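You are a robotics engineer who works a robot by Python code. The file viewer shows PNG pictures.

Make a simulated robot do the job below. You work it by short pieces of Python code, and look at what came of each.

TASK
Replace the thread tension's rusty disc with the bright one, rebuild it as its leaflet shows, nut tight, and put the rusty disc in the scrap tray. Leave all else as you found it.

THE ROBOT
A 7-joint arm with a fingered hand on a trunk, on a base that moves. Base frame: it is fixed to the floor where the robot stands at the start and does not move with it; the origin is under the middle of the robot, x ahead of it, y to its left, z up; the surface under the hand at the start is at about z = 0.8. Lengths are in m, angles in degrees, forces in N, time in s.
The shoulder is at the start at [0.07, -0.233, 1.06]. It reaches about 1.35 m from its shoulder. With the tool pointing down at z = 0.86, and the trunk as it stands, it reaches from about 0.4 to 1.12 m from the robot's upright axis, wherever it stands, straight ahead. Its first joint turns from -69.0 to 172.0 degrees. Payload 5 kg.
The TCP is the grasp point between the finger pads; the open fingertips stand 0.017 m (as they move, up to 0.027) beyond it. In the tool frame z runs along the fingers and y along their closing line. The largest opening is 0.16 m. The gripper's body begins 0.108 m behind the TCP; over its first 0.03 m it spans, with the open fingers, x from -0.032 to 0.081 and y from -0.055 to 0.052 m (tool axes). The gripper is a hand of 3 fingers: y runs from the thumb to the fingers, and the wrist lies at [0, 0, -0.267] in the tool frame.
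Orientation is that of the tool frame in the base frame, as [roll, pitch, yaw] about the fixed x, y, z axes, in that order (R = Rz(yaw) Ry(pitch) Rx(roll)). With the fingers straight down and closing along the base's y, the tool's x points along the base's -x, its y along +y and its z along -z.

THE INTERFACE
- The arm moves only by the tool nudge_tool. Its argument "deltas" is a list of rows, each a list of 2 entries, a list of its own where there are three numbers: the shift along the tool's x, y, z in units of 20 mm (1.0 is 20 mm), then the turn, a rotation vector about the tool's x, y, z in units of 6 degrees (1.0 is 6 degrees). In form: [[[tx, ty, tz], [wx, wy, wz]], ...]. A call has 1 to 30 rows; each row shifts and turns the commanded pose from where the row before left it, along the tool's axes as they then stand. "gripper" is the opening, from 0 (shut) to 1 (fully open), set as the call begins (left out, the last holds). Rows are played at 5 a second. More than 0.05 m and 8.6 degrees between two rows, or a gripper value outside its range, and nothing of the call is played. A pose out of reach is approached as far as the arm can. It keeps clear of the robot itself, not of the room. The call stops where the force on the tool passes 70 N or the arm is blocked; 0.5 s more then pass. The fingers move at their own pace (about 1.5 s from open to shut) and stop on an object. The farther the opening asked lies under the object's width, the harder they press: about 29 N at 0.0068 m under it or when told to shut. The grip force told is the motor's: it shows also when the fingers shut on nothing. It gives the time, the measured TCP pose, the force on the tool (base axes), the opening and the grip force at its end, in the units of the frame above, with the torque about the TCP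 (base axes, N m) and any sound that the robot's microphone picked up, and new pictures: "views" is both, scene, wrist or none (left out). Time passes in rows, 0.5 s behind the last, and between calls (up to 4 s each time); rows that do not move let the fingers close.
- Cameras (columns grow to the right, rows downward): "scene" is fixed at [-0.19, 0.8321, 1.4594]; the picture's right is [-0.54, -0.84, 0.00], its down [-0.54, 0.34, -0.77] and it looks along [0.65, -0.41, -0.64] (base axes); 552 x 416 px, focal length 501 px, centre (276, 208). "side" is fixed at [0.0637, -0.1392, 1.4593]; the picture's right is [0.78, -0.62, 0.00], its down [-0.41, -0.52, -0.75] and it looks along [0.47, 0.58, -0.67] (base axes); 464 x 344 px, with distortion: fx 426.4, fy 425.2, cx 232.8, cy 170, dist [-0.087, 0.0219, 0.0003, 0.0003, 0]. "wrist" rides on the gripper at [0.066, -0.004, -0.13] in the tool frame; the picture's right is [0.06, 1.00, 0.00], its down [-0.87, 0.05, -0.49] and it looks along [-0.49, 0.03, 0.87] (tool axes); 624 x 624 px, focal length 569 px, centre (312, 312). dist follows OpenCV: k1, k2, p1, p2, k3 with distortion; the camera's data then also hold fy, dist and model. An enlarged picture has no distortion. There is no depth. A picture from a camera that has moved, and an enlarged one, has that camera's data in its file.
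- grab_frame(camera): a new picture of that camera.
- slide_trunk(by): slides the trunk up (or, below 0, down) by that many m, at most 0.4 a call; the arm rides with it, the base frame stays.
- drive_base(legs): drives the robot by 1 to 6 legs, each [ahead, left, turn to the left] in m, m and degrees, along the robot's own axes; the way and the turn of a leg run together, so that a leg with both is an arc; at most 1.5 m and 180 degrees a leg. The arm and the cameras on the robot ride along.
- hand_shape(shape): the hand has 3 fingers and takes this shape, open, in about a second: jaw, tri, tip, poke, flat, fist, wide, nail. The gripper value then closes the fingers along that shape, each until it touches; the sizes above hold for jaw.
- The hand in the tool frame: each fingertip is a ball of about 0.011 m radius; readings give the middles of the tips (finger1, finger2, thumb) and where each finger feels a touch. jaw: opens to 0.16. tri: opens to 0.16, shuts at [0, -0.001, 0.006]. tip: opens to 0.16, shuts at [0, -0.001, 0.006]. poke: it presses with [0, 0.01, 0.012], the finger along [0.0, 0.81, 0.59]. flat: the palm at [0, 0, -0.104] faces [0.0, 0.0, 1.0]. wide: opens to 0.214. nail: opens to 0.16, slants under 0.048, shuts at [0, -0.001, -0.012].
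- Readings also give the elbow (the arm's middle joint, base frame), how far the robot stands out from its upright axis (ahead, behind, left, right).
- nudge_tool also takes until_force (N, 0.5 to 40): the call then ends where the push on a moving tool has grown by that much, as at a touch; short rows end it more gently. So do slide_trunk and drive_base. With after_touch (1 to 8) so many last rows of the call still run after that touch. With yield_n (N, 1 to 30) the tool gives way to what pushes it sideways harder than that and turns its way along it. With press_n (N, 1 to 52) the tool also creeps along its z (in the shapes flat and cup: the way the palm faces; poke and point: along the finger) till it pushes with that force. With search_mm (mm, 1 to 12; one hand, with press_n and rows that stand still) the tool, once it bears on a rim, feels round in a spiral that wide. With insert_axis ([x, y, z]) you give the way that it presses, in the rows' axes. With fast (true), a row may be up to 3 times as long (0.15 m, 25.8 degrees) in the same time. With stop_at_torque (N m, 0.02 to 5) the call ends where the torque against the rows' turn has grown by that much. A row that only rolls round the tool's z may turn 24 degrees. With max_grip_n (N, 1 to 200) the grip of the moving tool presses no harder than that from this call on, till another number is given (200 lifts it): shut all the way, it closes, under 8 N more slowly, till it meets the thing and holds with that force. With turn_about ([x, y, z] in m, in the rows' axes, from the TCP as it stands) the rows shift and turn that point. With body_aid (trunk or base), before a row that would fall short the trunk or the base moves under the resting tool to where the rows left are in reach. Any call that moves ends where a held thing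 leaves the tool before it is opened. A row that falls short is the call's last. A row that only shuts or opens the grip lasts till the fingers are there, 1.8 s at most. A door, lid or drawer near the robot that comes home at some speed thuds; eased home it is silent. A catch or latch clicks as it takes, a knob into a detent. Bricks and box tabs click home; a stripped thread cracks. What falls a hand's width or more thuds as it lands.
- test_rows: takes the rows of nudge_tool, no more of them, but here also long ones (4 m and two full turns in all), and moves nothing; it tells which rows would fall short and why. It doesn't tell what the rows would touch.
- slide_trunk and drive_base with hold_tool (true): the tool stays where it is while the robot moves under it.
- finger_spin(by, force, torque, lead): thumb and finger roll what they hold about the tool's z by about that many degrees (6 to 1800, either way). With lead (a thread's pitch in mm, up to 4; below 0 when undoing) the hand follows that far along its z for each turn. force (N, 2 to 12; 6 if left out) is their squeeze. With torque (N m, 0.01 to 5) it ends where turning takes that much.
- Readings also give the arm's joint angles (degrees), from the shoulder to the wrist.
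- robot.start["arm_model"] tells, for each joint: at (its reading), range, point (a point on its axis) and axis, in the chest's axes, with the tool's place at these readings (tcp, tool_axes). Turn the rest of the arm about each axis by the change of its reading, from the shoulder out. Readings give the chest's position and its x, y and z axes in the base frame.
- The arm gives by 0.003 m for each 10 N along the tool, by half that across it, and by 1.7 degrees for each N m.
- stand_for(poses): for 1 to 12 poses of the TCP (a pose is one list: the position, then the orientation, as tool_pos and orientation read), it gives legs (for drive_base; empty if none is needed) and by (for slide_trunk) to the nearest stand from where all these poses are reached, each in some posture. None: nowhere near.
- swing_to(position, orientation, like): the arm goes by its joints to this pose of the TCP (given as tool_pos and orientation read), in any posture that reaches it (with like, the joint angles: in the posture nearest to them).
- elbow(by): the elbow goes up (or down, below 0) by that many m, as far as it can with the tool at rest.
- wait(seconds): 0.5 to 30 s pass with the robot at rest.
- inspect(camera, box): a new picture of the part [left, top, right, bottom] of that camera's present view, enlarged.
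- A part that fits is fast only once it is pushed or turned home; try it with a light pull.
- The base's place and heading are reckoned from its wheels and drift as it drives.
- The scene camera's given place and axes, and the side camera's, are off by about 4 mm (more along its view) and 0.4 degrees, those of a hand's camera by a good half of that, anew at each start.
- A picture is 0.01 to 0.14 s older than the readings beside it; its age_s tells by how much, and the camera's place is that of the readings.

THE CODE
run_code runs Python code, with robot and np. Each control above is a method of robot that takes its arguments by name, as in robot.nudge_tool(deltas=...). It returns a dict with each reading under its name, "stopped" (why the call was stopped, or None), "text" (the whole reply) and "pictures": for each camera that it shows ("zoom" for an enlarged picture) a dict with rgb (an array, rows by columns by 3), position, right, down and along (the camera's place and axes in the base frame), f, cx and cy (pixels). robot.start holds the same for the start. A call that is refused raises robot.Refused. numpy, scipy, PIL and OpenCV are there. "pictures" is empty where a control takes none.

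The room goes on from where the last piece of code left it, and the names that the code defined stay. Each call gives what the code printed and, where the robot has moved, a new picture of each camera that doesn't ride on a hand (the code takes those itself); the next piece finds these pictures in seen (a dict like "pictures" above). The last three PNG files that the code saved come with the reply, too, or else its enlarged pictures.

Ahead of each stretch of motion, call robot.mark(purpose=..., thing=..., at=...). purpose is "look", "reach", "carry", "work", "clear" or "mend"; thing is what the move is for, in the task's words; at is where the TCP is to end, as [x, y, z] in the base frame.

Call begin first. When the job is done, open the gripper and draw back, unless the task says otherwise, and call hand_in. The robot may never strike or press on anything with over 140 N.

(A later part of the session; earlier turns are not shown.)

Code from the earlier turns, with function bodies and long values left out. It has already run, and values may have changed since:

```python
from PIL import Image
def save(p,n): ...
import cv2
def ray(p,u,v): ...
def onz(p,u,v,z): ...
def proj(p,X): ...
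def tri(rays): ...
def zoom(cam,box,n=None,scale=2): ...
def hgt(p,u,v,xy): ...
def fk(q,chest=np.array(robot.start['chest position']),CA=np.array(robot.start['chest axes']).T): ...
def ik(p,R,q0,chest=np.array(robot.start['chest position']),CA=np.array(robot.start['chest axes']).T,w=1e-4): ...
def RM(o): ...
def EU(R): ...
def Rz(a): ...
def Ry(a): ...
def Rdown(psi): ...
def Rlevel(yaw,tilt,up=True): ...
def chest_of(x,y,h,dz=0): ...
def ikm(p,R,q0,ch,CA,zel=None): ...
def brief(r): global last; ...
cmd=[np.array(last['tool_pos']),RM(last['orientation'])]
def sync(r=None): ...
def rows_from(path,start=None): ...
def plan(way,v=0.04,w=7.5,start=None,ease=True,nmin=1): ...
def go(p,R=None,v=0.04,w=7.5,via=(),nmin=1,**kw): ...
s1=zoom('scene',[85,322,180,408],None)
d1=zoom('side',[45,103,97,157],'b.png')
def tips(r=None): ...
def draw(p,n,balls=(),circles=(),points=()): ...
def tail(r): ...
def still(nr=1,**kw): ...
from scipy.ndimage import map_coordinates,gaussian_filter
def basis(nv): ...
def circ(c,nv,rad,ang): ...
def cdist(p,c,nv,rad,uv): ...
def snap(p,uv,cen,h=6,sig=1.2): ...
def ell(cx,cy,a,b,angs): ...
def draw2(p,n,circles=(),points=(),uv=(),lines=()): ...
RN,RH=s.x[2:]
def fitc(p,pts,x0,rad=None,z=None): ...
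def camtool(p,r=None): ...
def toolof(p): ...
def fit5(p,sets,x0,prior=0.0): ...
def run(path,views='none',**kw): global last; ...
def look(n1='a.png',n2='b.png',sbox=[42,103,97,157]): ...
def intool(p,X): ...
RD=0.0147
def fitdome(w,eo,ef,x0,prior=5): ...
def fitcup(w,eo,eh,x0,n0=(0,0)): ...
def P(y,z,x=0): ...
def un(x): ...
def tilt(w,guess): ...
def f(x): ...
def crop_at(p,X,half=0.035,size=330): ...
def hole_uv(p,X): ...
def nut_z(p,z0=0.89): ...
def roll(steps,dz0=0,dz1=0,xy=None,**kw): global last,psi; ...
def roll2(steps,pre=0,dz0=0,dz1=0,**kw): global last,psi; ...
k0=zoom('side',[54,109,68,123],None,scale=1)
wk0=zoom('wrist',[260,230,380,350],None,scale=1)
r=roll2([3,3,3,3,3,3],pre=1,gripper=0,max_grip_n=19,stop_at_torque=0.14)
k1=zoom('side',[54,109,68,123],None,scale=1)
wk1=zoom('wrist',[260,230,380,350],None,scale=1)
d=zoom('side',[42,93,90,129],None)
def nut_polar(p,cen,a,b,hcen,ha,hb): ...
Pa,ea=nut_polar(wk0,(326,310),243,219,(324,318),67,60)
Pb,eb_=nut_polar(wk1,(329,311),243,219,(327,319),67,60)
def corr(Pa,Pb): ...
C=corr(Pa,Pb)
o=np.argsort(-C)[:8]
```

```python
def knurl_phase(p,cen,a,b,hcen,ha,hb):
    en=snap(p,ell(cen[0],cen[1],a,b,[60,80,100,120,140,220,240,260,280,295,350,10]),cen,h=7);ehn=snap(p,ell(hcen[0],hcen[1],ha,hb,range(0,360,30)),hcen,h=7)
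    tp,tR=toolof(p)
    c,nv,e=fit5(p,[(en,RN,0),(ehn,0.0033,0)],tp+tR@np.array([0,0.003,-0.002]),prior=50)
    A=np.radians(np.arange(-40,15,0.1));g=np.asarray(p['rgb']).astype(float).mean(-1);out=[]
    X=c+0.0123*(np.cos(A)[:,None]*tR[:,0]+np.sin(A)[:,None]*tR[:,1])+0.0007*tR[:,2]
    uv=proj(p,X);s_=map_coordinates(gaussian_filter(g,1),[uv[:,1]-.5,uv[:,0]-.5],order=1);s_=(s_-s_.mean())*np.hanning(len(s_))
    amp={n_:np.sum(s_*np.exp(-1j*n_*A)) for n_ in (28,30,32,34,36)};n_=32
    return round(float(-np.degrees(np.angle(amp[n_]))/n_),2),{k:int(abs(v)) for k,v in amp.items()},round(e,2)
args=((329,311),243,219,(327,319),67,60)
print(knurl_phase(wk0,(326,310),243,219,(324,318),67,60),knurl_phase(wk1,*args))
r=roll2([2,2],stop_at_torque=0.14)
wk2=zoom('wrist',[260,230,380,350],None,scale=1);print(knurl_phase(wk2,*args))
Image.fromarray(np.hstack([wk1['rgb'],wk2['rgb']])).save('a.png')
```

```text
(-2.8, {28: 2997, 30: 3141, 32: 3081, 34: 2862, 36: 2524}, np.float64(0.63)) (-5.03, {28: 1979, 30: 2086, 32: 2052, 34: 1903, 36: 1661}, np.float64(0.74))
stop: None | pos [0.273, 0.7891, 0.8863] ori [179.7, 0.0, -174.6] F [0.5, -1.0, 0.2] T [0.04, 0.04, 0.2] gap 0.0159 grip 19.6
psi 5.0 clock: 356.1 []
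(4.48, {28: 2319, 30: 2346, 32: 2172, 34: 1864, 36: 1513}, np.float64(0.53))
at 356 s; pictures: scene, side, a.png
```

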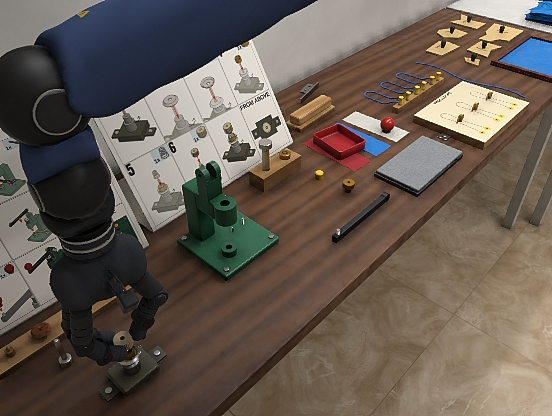

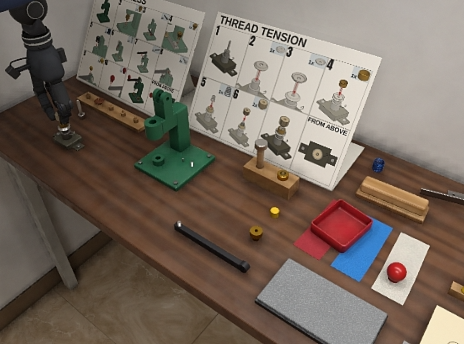

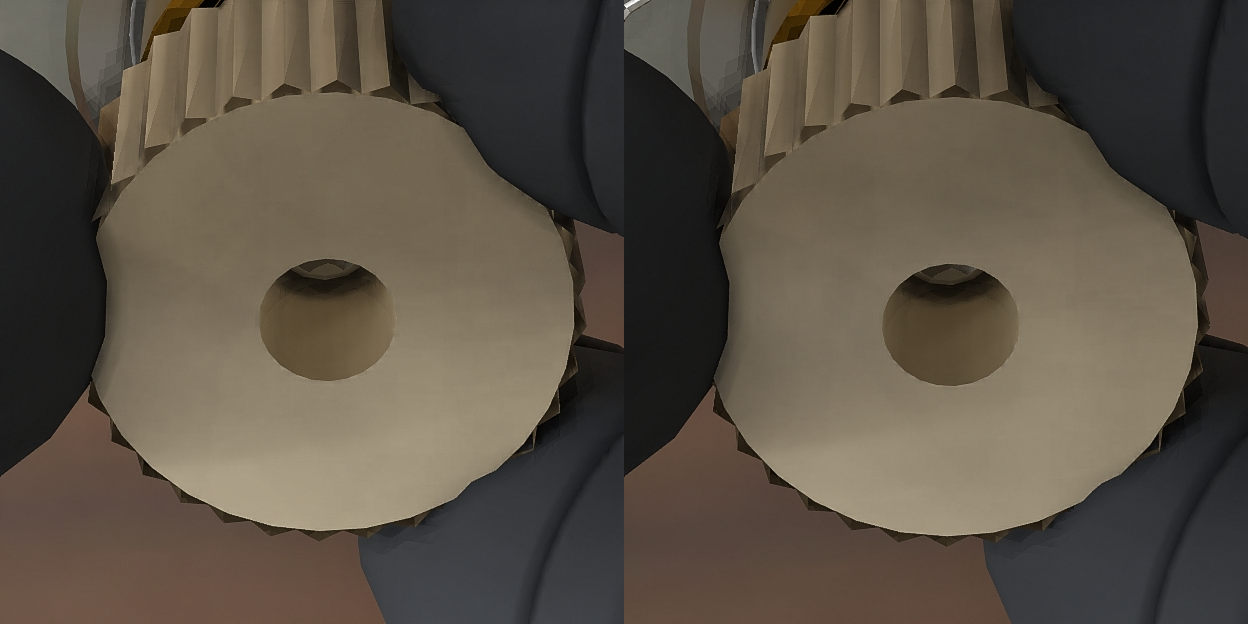

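```python
robot.mark(purpose="clear",thing="nut",at=[0.285,0.80,0.92])
r=still(1,gripper=0.22)
def same_view(p,cam):
    """new enlarged picture, resampled into the pixel grid of the old picture p"""
    full=robot.start['pictures'][cam]
    return None
def rect(p,X,half=0.024,size=480):
    r_=np.array(p['right']);dn=np.array(p['down']);a=np.linspace(-half,half,size)
    Q=np.array(X)+a[None,:,None]*r_+a[:,None,None]*dn;uv=proj(p,Q.reshape(-1,3))
    return np.stack([map_coordinates(np.asarray(p['rgb'])[...,k].astype(float),[uv[:,1]-.5,uv[:,0]-.5],order=3,mode='nearest').reshape(size,size) for k in range(3)],-1)
sn=zoom('scene',[108,322,148,382],None,scale=1);dn_=zoom('side',[45,100,85,130],None,scale=1)
Xs=[0.272,0.79,0.872]
ims=[rect(q,Xs) for q in (s1,sn,d1,dn_)]
Image.fromarray(np.clip(np.vstack([np.hstack(ims[:2]),np.hstack(ims[2:])]),0,255).astype(np.uint8)).save('a.png')
print([ (np.round(q['position'],4),round(q['f'])) for q in (s1,sn,d1,dn_)])
```

```text
stop: None | pos [0.2728, 0.7895, 0.8864] ori [179.7, -0.1, -174.9] F [0.1, 0.6, -0.8] T [-0.03, -0.01, 0.01] gap 0.0364 grip 0.0
    mean force: [-0.09, -0.54, 0.09]
    fingertips: [[0.0148, 0.0291, 0.0072], [-0.0148, 0.029, 0.0059], [-0.0001, -0.0304, 0.0049]]
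    joint angles: [89.3, 12.2, -104.0, 94.3, -75.8, -2.0, 92.8]
[(array([-0.19  ,  0.8321,  1.4594]), 4847), (array([-0.19  ,  0.8321,  1.4594]), 3474), (array([ 0.0637, -0.1392,  1.4593]), 5360), (array([ 0.0637, -0.1392,  1.4593]), 4705)]
at 357 s; pictures: scene, side, a.png
```

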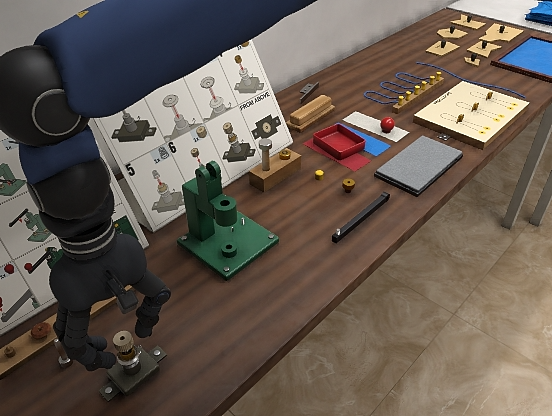

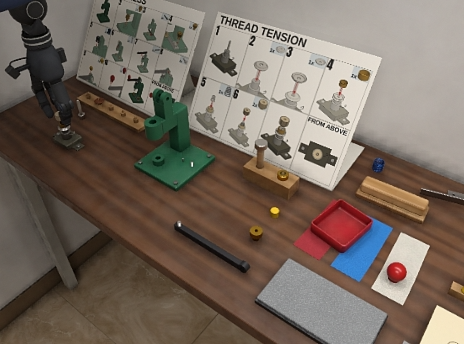

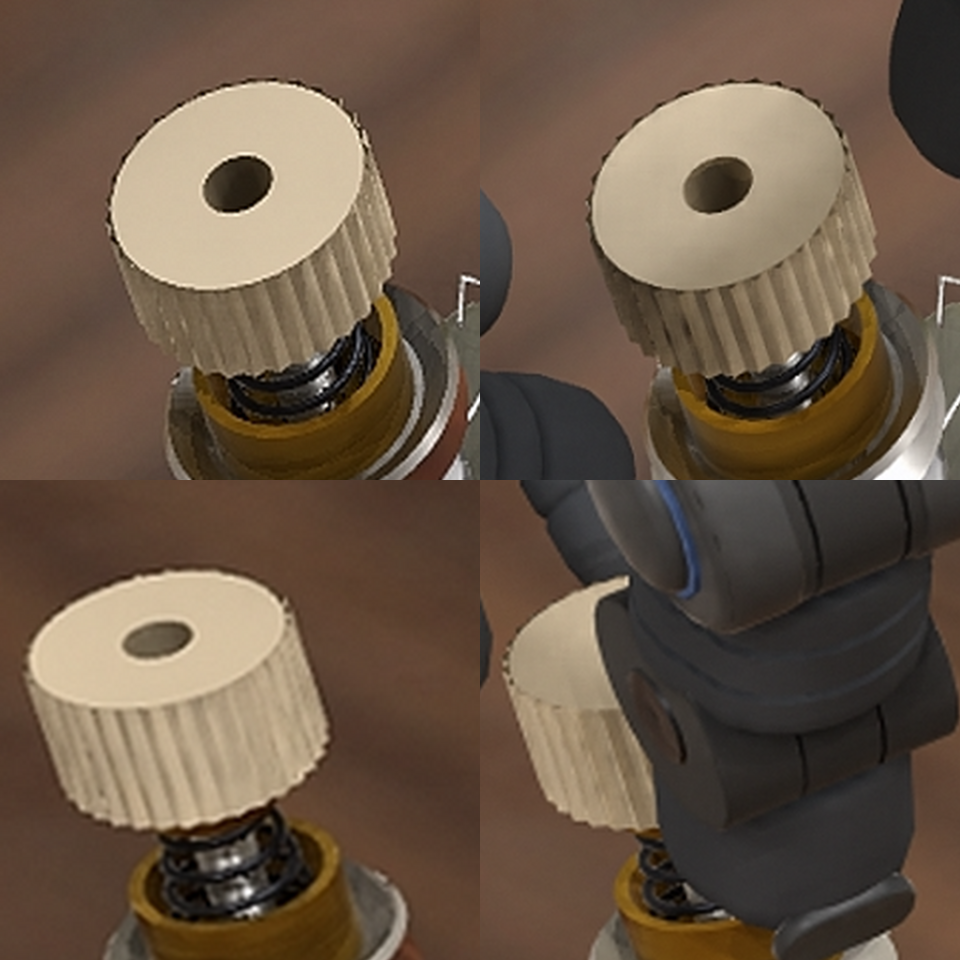

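```python
def top_fit(im,cen,hc):
    p={'rgb':im};out=[]
    th=np.radians(-22);A=np.radians(np.arange(0,360,6))
    def E(c,a,b,th): return np.c_[c[0]+a*np.cos(A)*np.cos(th)-b*np.sin(A)*np.sin(th),c[1]+a*np.cos(A)*np.sin(th)+b*np.sin(A)*np.cos(th)]
    for c,a,b in ((cen,129,100),(hc,35.5,27.5)):
        pts=E(c,a,b,th)
        for h in (5,2.5):
            q=snap(p,pts,c,h=h,sig=1.5);(cx,cy),(w_,h_),an=cv2.fitEllipse(q.astype(np.float32));pts=E((cx,cy),w_/2,h_/2,np.radians(an))
        out.append(np.round([cx,cy,w_/2,h_/2],2))
    return out
a_=top_fit(ims[0],(237,186),(238,184));print(a_)
for k in range(2):
    sn=zoom('scene',[108+k,326,148+k,366],None,scale=1);b_=top_fit(rect(sn,Xs),(237,187),(238,185));print(b_)
    vz=(proj(sn,np.array([0.272,0.79,0.888]))-proj(sn,np.array([0.272,0.79,0.889])))/np.linalg.norm(proj(sn,np.array(Xs)+np.array(sn['right'])*0.001)-proj(sn,np.array(Xs)))*10
    print('px per mm down',vz.round(2),'lower by mm',[round(float((b_[i][:2]-a_[i][:2])@vz/(vz@vz)),3) for i in (0,1)])
```

```text
[array([237.6 , 185.91,  96.72, 131.65]), array([237.84, 184.54,  26.45,  36.21])]
[array([238.08, 186.51,  96.22, 131.55]), array([238.51, 185.1 ,  26.78,  36.24])]
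px per mm down [2.03 6.13] lower by mm [0.111, 0.115]
[array([237.96, 186.43,  96.13, 131.6 ]), array([238.48, 185.16,  26.71,  36.28])]
px per mm down [2.03 6.13] lower by mm [0.094, 0.122]
at 357 s; pictures: 386_zoom.png, 387_zoom.png
```

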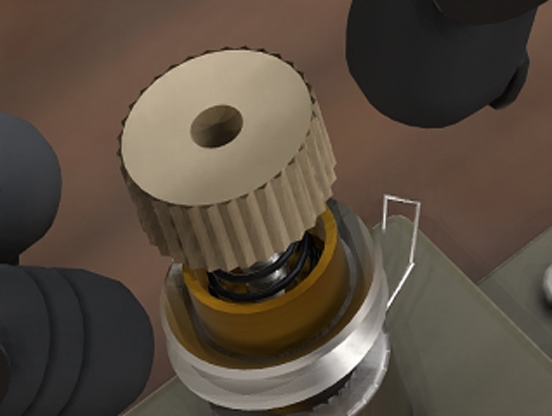

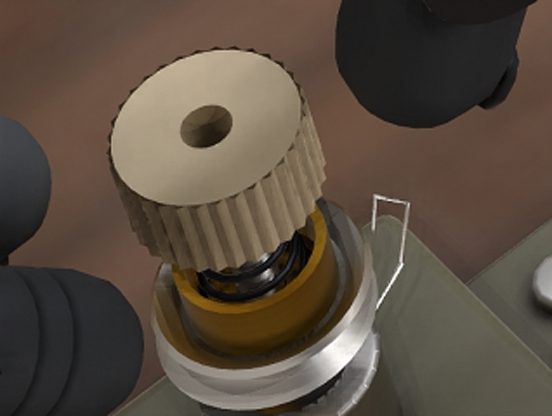

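```python
b=cmd[0].copy();cmd[1]=Rdown(5)
r=go([0.292,0.802,0.925],Rdown(18),v=0.02,via=[(b+[0,0,0.026],Rdown(6))])
robot.mark(purpose="reach",thing="rusty disc",at=[0.410,0.886,0.816])
r=robot.hand_shape(shape='nail');print(r['stopped'])
R55=Rdown(55)
pegc=np.array([0.4102,0.8863])
r=go([pegc[0],pegc[1],0.842],R55,v=0.024,via=[([0.355,0.846,0.917],Rdown(40)),([0.403,0.882,0.880],Rdown(54))],gripper=0.19,max_grip_n=20)
tail(r)
w=zoom('wrist',[200,110,440,350],'a.png',scale=1.6);d=zoom('side',[65,80,125,125],'b.png');print(toolof(w)[0].round(4),cmd[0])
```

```text
stop: None | pos [0.2899, 0.8029, 0.927] ori [-179.9, -0.1, -161.9] F [-0.8, 0.5, -0.7] T [-0.02, -0.01, -0.02] gap 0.0359 grip 0.1
None
stop: None | pos [0.407, 0.8849, 0.8432] ori [179.7, 0.0, -125.1] F [-0.5, -0.4, -0.5] T [-0.04, 0.02, -0.01] gap 0.0314 grip 0.1
    fingertips: [[0.0155, 0.0267, -0.0124], [-0.0149, 0.0258, -0.0118], [0.0001, -0.03, -0.0133]]
    joint angles: [94.8, -3.2, -121.8, 64.2, -62.2, 17.7, 31.5]
[0.4078 0.8874 0.8427] [0.4102 0.8863 0.842 ]
at 362 s; pictures: scene, side, a.png, b.png
```

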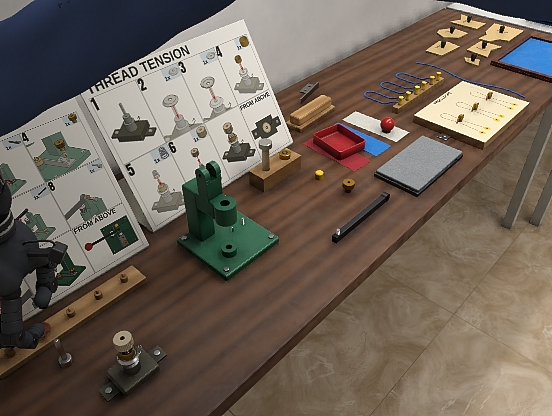

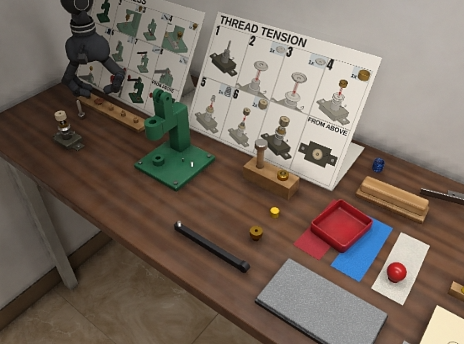

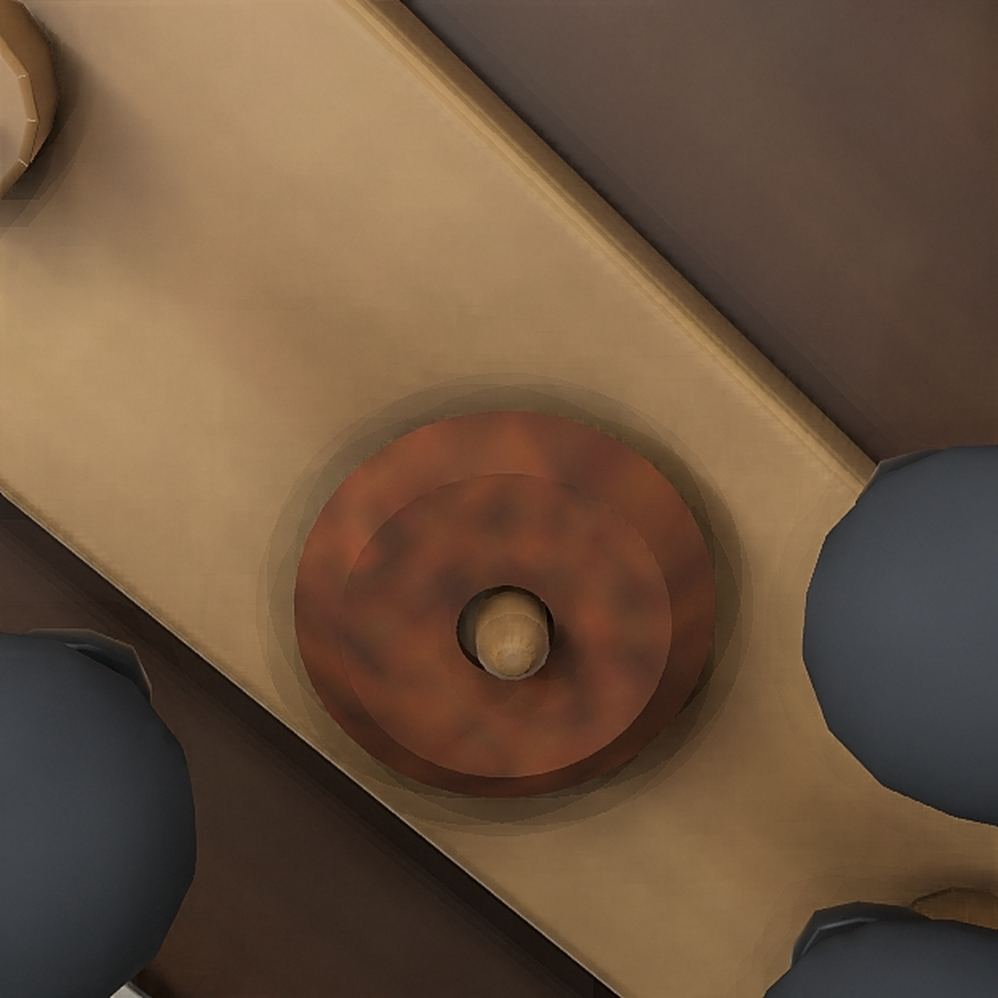

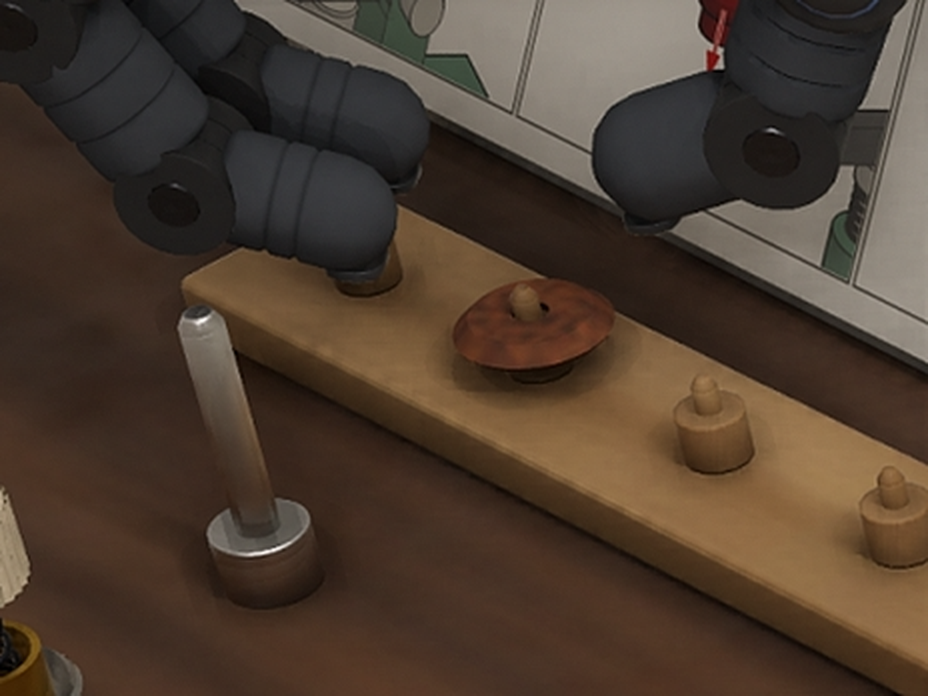

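```python
eo=snap(w,ell(505,604,210,193,range(0,360,20)),(505,604),h=5)
ehr=snap(w,ell(505,630,48,44,[150,180,210,240,270,300,330,0]),(505,630),h=3)
c,nv,e=fit5(w,[(eo,RD,0),(ehr,0.0033,0.0029)],[0.405,0.889,0.82],prior=50)
tl=intool(w,c);print(c.round(4),nv.round(3),e,tl.round(4))
R69=Rdown(69);ax=np.array([0.0004,0.0030,0])     # roll axis in the wrist camera's tool frame
P_disc=cmd[0]+R55@(np.r_[tl[:2],0]-ax)
tgt=P_disc-R69@(np.array([0.0004,0.0028,0])-ax);tgt[2]=0.8163;print(tgt,'by picture z',cmd[0][2]-tl[2]-0.0038)
mid=tgt.copy();mid[2]=0.831
r=go(tgt,R69,v=0.006,via=[(mid,R69)])
w=zoom('wrist',[200,150,440,390],'c.png',scale=1.3)
r=still(5,gripper=0,max_grip_n=5)
w,d=look('a.png','b.png',[65,85,125,130])
```

```text
[0.4053 0.8899 0.8205] [-0.003 -0.007  1.   ] 0.6045964955543182 [-0.0006  0.0034  0.0222]
[0.41028665 0.88740432 0.8163    ] by picture z 0.81600745602015
stop: None | pos [0.4078, 0.8862, 0.8173] ori [179.7, -0.1, -111.0] F [0.5, 0.4, 0.6] T [0.03, 0.0, -0.02] gap 0.0314 grip 0.1
stop: None | pos [0.4076, 0.8876, 0.8175] ori [179.7, -0.1, -111.0] F [-1.9, -0.7, 3.9] T [-0.01, 0.01, -0.04] gap 0.0074 grip 4.4
    mean force: [-1.5, -0.13, 2.25]
    fingertips: [[0.0153, 0.0122, -0.0102], [-0.0149, 0.0132, -0.0109], [-0.0003, -0.0215, -0.0124]]
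    touch: [[0.0101, 0.0079, -0.0029], [-0.0096, 0.0089, -0.0028], [0.0005, -0.0138, -0.0038]]
    joint angles: [94.1, -4.5, -125.2, 63.0, -59.1, 19.1, 18.4]
tool [0.4067 0.8878 0.8174] cmd [0.4103 0.8874 0.8163]
at 365 s; pictures: scene, side, c.png, a.png, b.png
```

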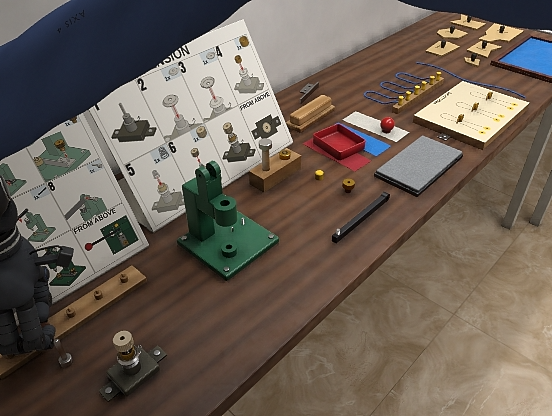

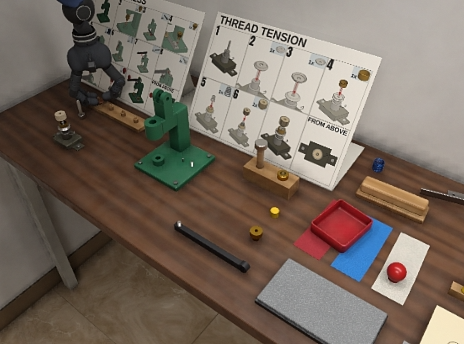

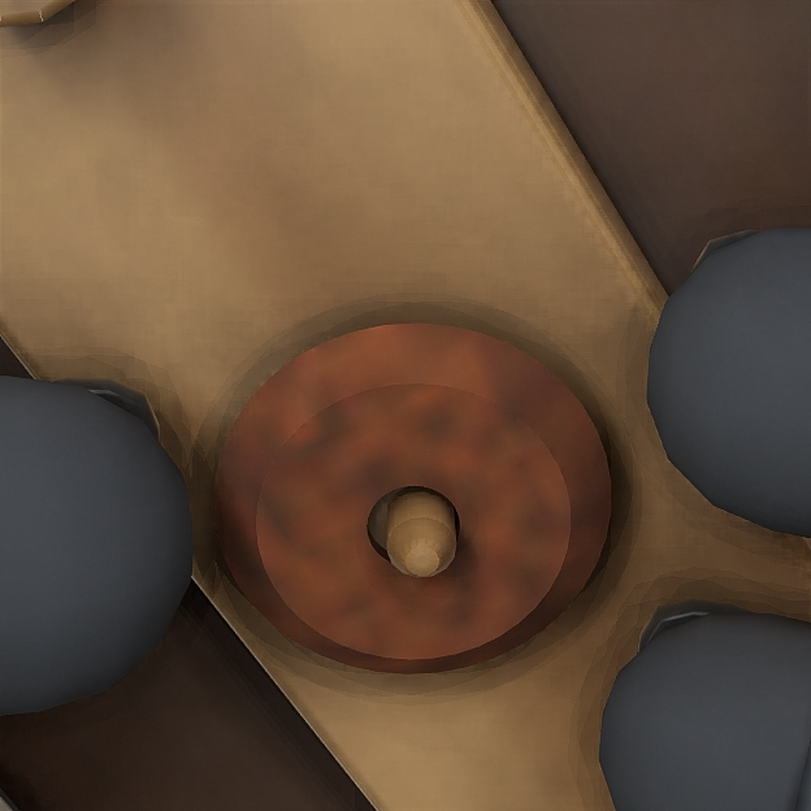

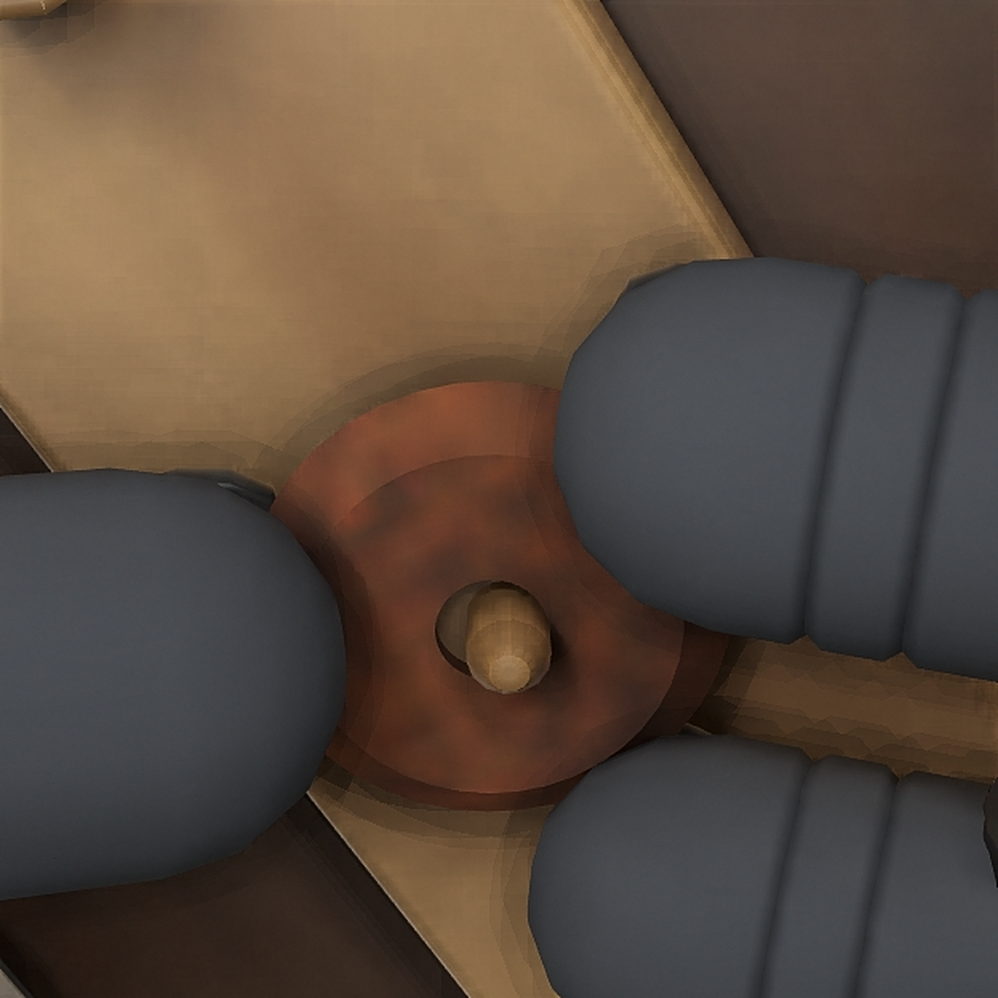

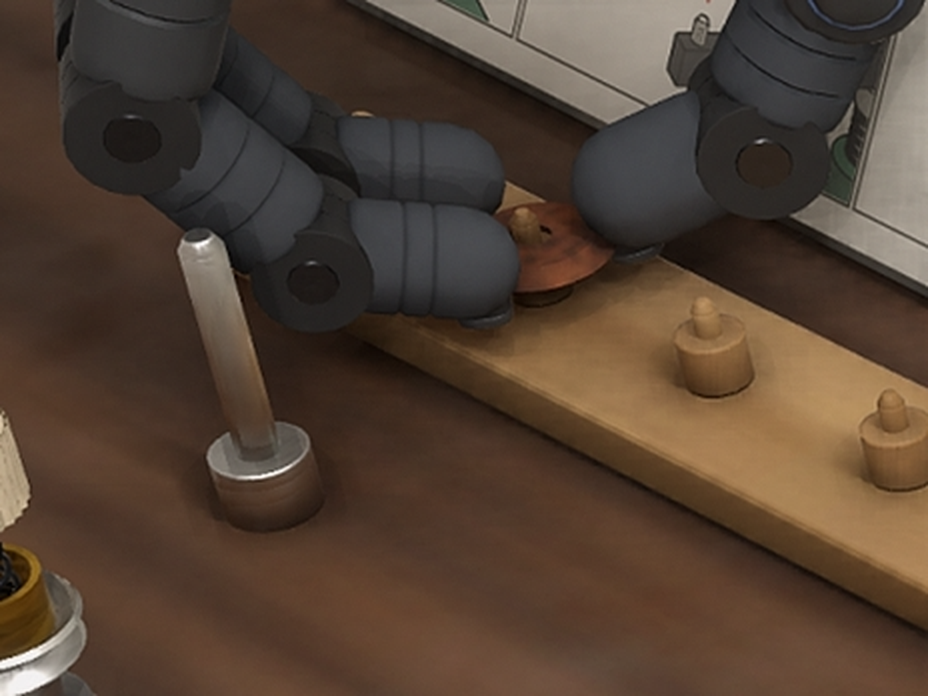

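```python
sA=zoom('scene',[165,110,385,290],'a.png',scale=2);dA=zoom('side',[125,80,385,275],'b.png',scale=2.4)
```

```text
at 365 s; pictures: a.png, b.png
```

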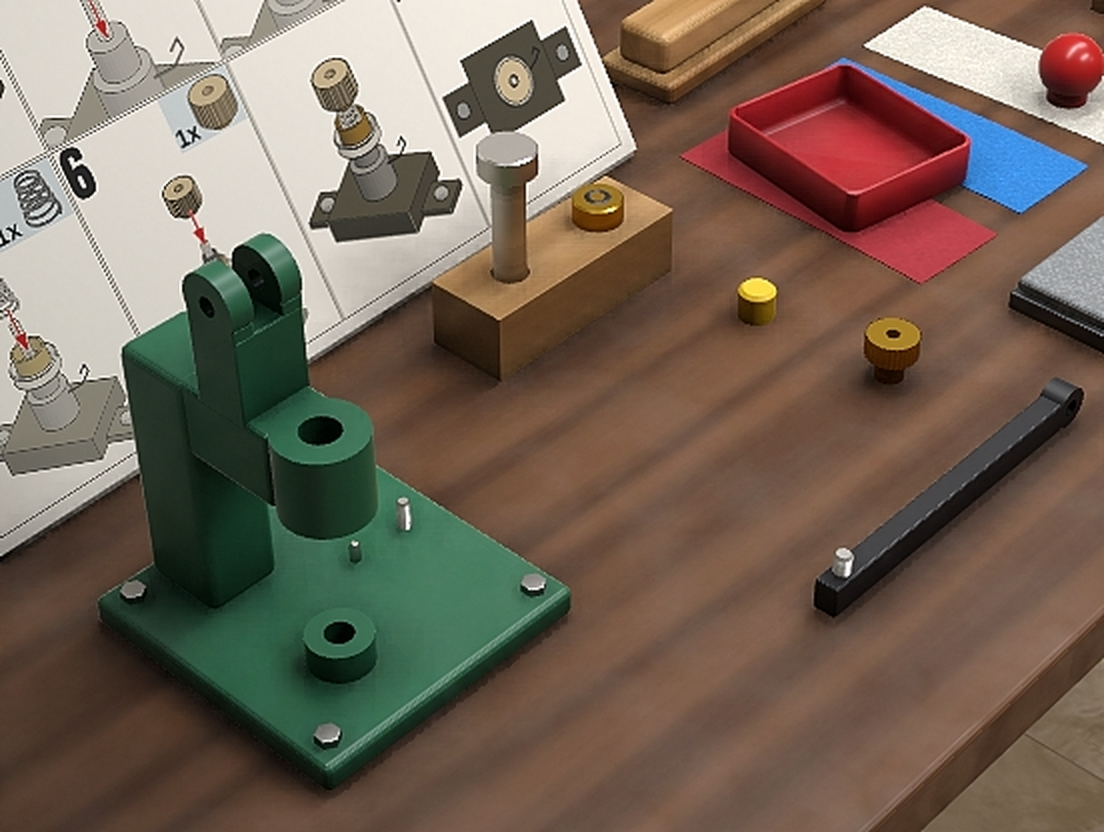

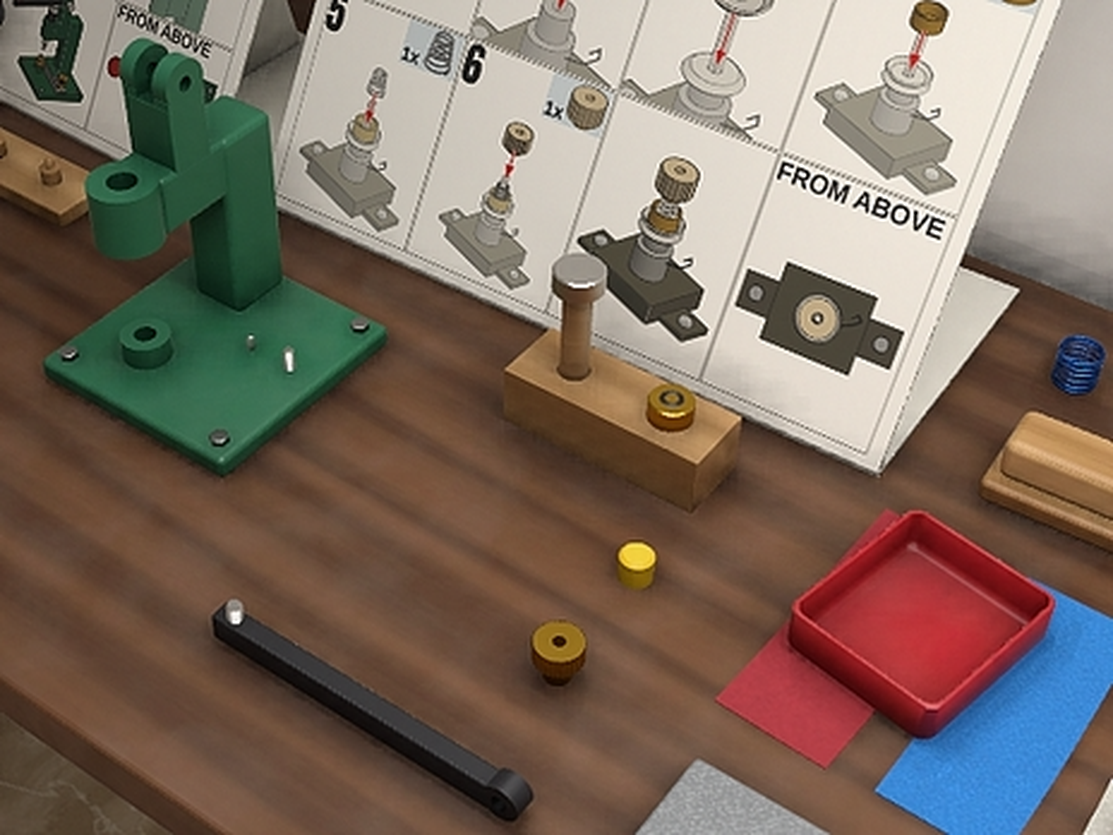

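```python
pts={'tray near':((850,197),(793,606)),'tray left':((730,110),(915,512)),'tray far':((845,64),(1054,602)),'tray right':((969,143),(932,711)),
 'press bore':((319,429),(121,180)),'press ear':((268,238),(182,55)),'ram top':((507,149),(579,269)),'brass knob':((892,333),(559,641))}
G={}
for k,(a_,b_) in pts.items():
    X,e=tri([ray(sA,*a_),ray(dA,*b_)]);G[k]=X;print(k,X.round(4),np.round(e,4))
TC=np.mean([G[k] for k in G if k.startswith('tray')],0);print('tray centre',TC.round(4))
e1_=G['tray far']-G['tray near'];e2_=G['tray left']-G['tray right'];print('diag',np.degrees(np.arctan2(e1_[1],e1_[0])),np.linalg.norm(e1_),np.degrees(np.arctan2(e2_[1],e2_[0])),np.linalg.norm(e2_))
print(Rdown(69)[:,1],Rdown(30)[:,1],Rdown(30)[:,0])
```

```text
tray near [0.5337 0.1998 0.8257] [0.0017 0.0017]
tray left [0.626  0.2049 0.8275] [0.0033 0.0033]
tray far [0.632  0.1256 0.8268] [0.0031 0.0031]
tray right [0.5382 0.1194 0.8259] [0.0029 0.0029]
press bore [0.3987 0.5577 0.9297] [0.0016 0.0016]
press ear [0.4389 0.5532 0.9889] [0.0005 0.0005]
ram top [0.5565 0.3819 0.9031] [0.0019 0.0019]
brass knob [0.4351 0.2523 0.8257] [0.0024 0.0024]
tray centre [0.5825 0.1624 0.8265]
diag -37.06532187737685 0.12317095953218408 44.24509699893124 0.12254267427597877
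[-0.93358043  0.35836795  0.        ] [-0.5        0.8660254  0.       ] [-0.8660254 -0.5        0.       ]
at 365 s; pictures: none, as the robot has not moved
```

```python
robot.mark(purpose="carry",thing="rusty disc to the scrap tray",at=[0.583,0.162,0.831])
b=cmd[0].copy()
r=run([(b+[0,0,z],R69) for z in (0.003,0.010,0.020,0.030)]);tail(r)
w,d=look('a.png','b.png',[65,75,125,120])
R30=Rdown(30)
way=[([0.392,0.855,0.915],Rdown(67)),([0.335,0.68,0.96],Rdown(57)),([0.325,0.55,0.962],Rdown(50)),([0.39,0.37,0.95],Rdown(40)),([0.545,0.195,0.895],Rdown(31)),([0.585,0.160,0.852],R30)]
path=plan(way,v=0.04);print(len(path));print(robot.test_rows(deltas=rows_from(path))['text'][:600])
```

```text
stop: None | pos [0.4081, 0.8873, 0.847] ori [179.8, 0.0, -111.0] F [-0.6, -0.1, 0.3] T [-0.01, 0.01, 0.01] gap 0.007 grip 4.7
    fingertips: [[0.0153, 0.0122, -0.0102], [-0.0149, 0.0132, -0.0109], [-0.0003, -0.0215, -0.0124]]
    touch: [[0.0096, 0.0082, -0.0033], [-0.0091, 0.0081, -0.0034], [-0.0003, -0.0142, -0.0033]]
    joint angles: [96.0, -3.7, -124.0, 64.7, -60.5, 19.5, 18.7]
tool [0.4079 0.8861 0.8485] cmd [0.4103 0.8874 0.8463]
24
every row is in reach
fingertips at the last pose, as now bent (base frame): [[0.564, 0.163, 0.864], [0.589, 0.179, 0.864], [0.593, 0.142, 0.866]]
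at 366 s; pictures: scene, side, a.png, b.png
```

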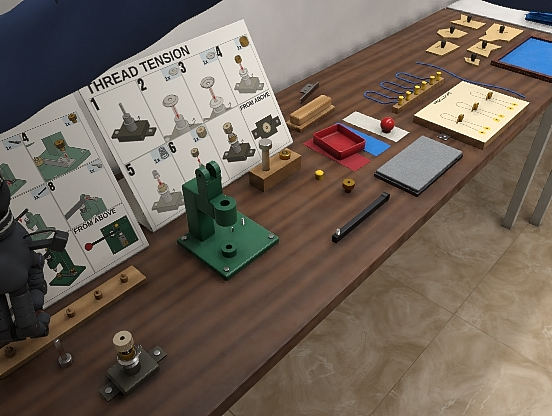

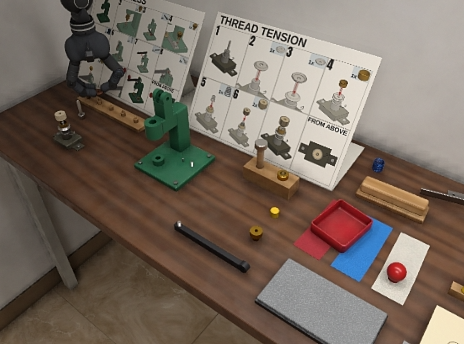

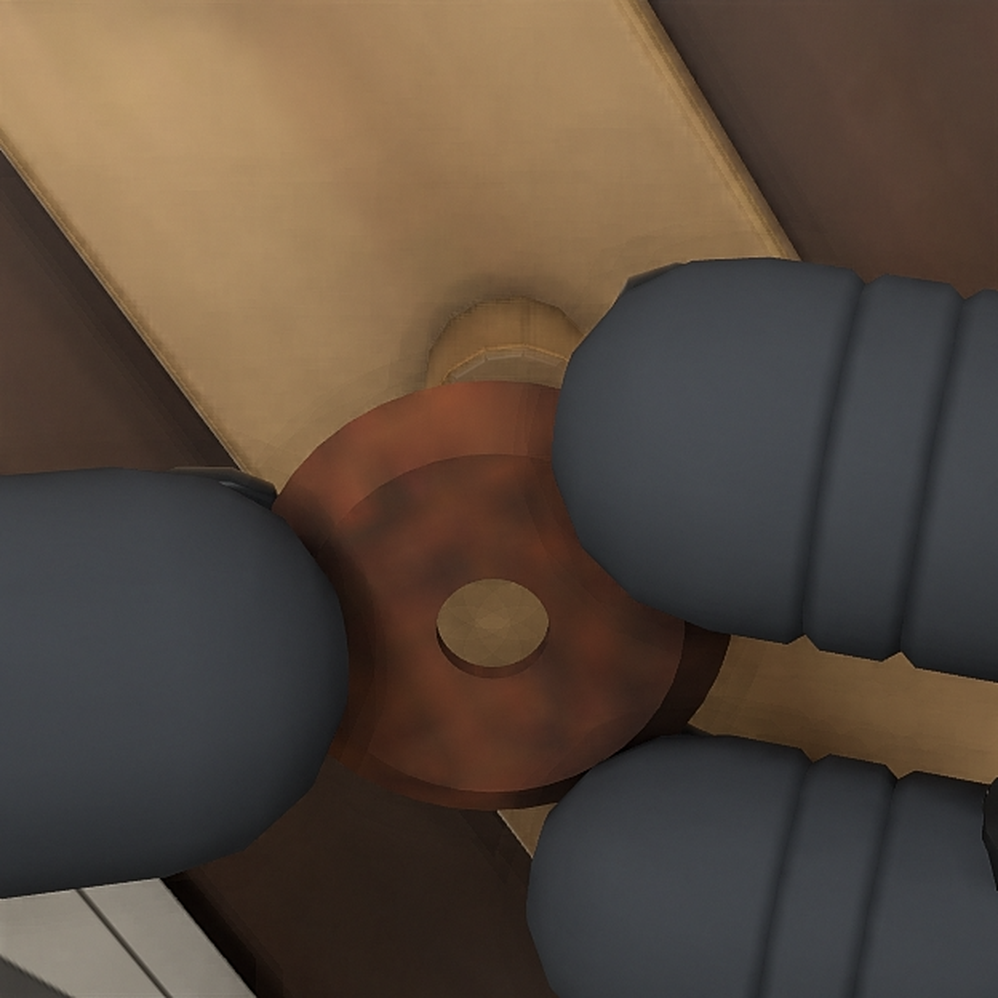

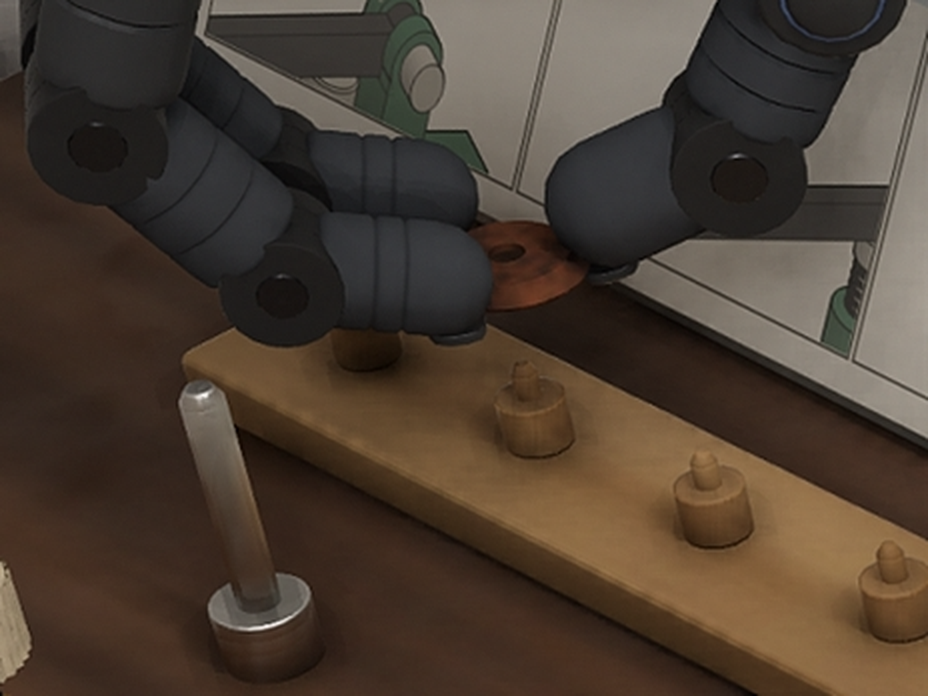

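```python
path=plan([([0.409,0.885,0.874],R69)]+way,v=0.038);print(len(path))
r=run(path);tail(r)
w=zoom('wrist',[100,40,540,480],'a.png',scale=1.5);d=zoom('side',[285,150,405,260],'b.png');s_=zoom('scene',[285,70,395,180],'c.png');print(toolof(w)[0].round(4),cmd[0])
```

```text
24
stop: None | pos [0.584, 0.1597, 0.853] ori [-180.0, -0.1, -149.8] F [-0.2, 0.9, 0.0] T [-0.01, 0.02, -0.01] gap 0.007 grip 5.7
    fingertips: [[0.0153, 0.0122, -0.0102], [-0.0149, 0.0132, -0.0109], [-0.0003, -0.0215, -0.0124]]
    touch: [[0.0103, 0.0081, -0.0029], [-0.0097, 0.0088, -0.0029], [-0.0002, -0.0144, -0.0026]]
    joint angles: [98.9, 50.6, -124.9, 71.4, -65.0, 13.7, 7.8]
[0.5839 0.1607 0.8529] [0.585 0.16  0.852]
at 373 s; pictures: scene, side, a.png, b.png, c.png
```

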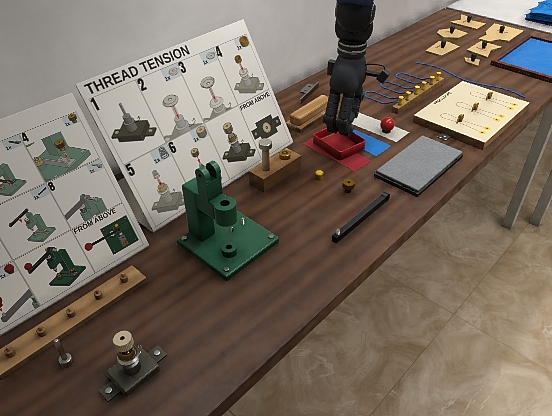

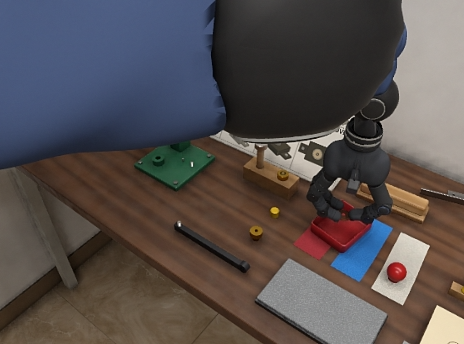

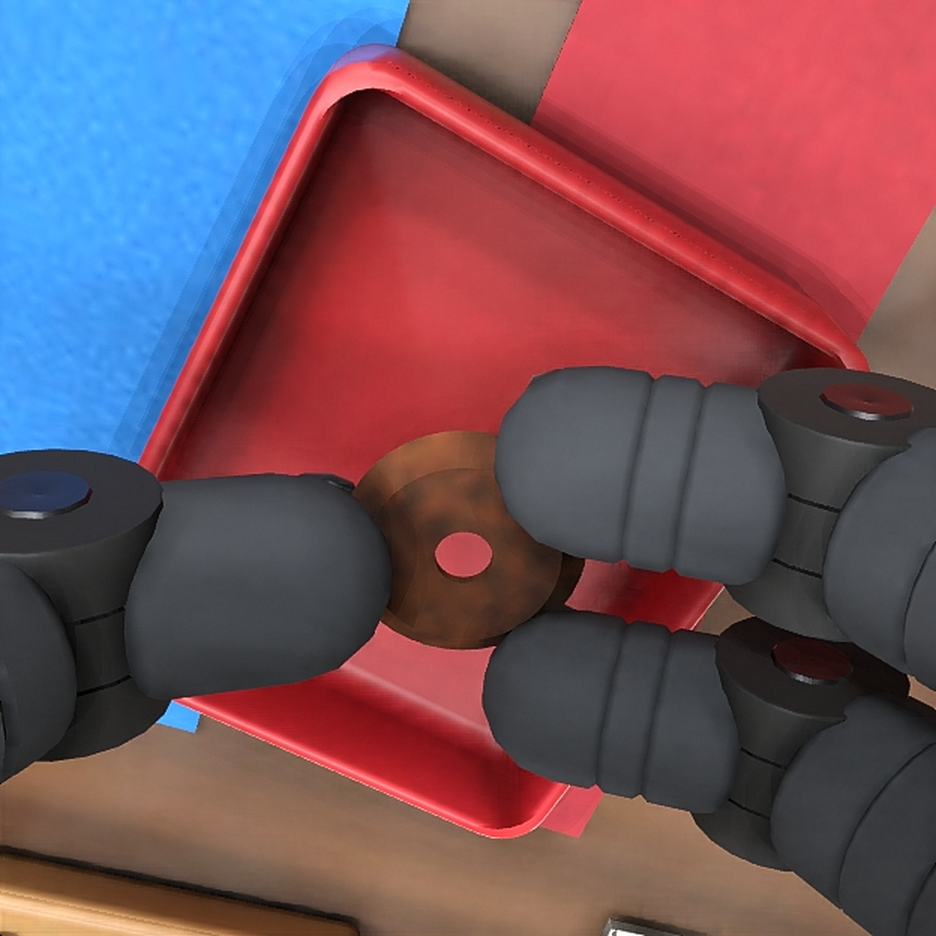

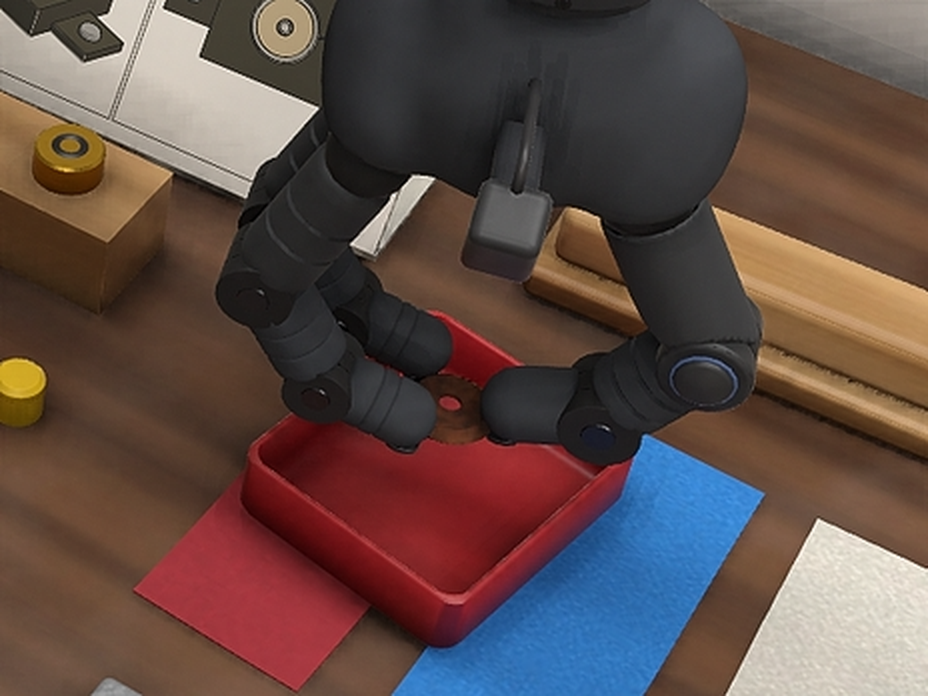

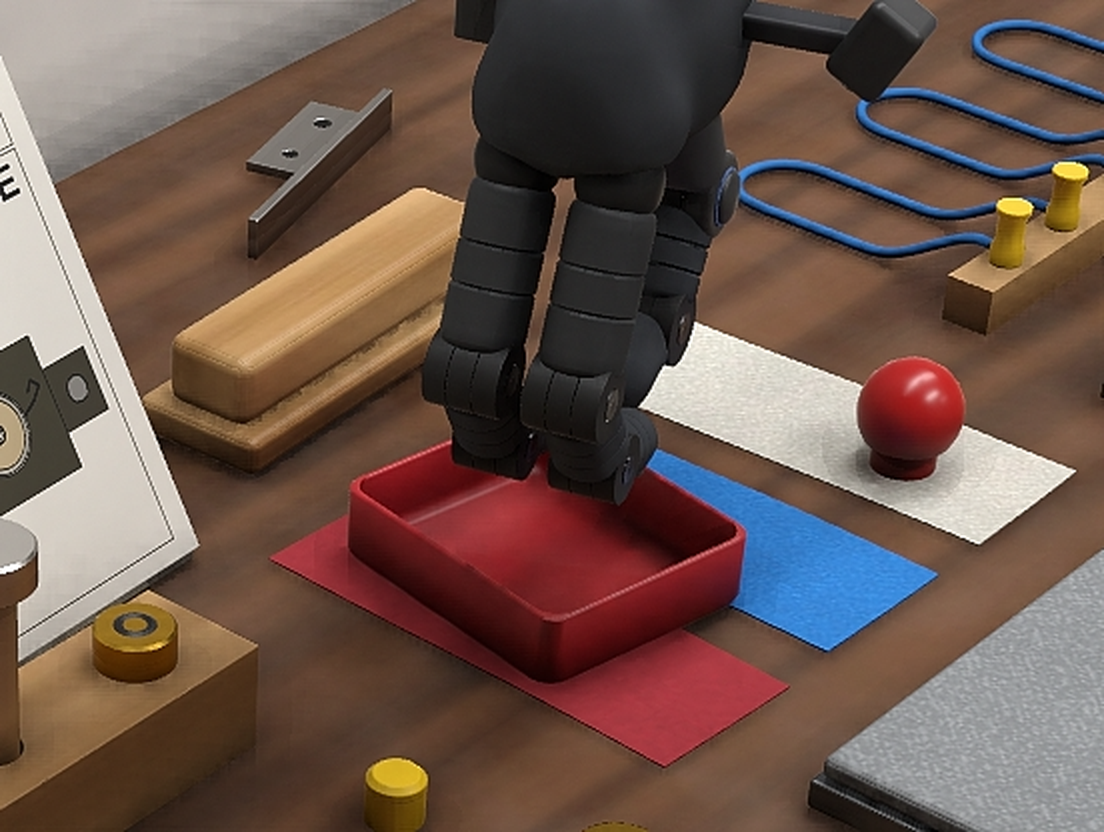

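```python
tgt=cmd[0]+[-0.001,0.001,0];tgt[2]=0.8270
r=go(tgt,R30,v=0.005,until_force=3)
robot.mark(purpose="clear",thing="rusty disc",at=[0.50,0.22,0.98])
r=still(1,gripper=0.2,max_grip_n=200)
print(r['text'][:200],[l for l in r['text'].split('\n') if 'sound' in l or 'hear' in l])
w=zoom('wrist',[100,40,540,480],'a.png',scale=1.5);d=zoom('side',[285,165,395,260],'b.png')
```

```text
stop: None | pos [0.5831, 0.161, 0.8288] ori [-180.0, -0.1, -149.8] F [0.2, 0.3, -0.6] T [0.03, 0.0, -0.01] gap 0.007 grip 5.5
stop: None | pos [0.5834, 0.1608, 0.8286] ori [-180.0, -0.1, -149.8] F [0.5, 0.1, 0.1] T [0.0, -0.01, 0.01] gap 0.0352 grip 0.1
    mean force: [0.11, 0.19, -0.01]
    fingertips: [[0.0147, 0.0277, -0.0124], [-0.0146, 0.0279, -0.0128], [0.0001, -0.0274, -0.0129]]
    joint angles: [96.8, 50.3, -124.5, 70.6, -63.4, 13.1, 7.9]
clock: 375.6
tool_pos: [0.5834, 0.1608, 0.8286]
orientation: [-180.0, -0.1, -149.8]
ft_force: [0.5, 0.1, 0.1]
mean force: [0.11, 0.19, -0.01]
wrist_torque: [0.0, -0.01, 0.01]
finger_gap: 0.0352
grippe []
at 376 s; pictures: scene, side, a.png, b.png
```

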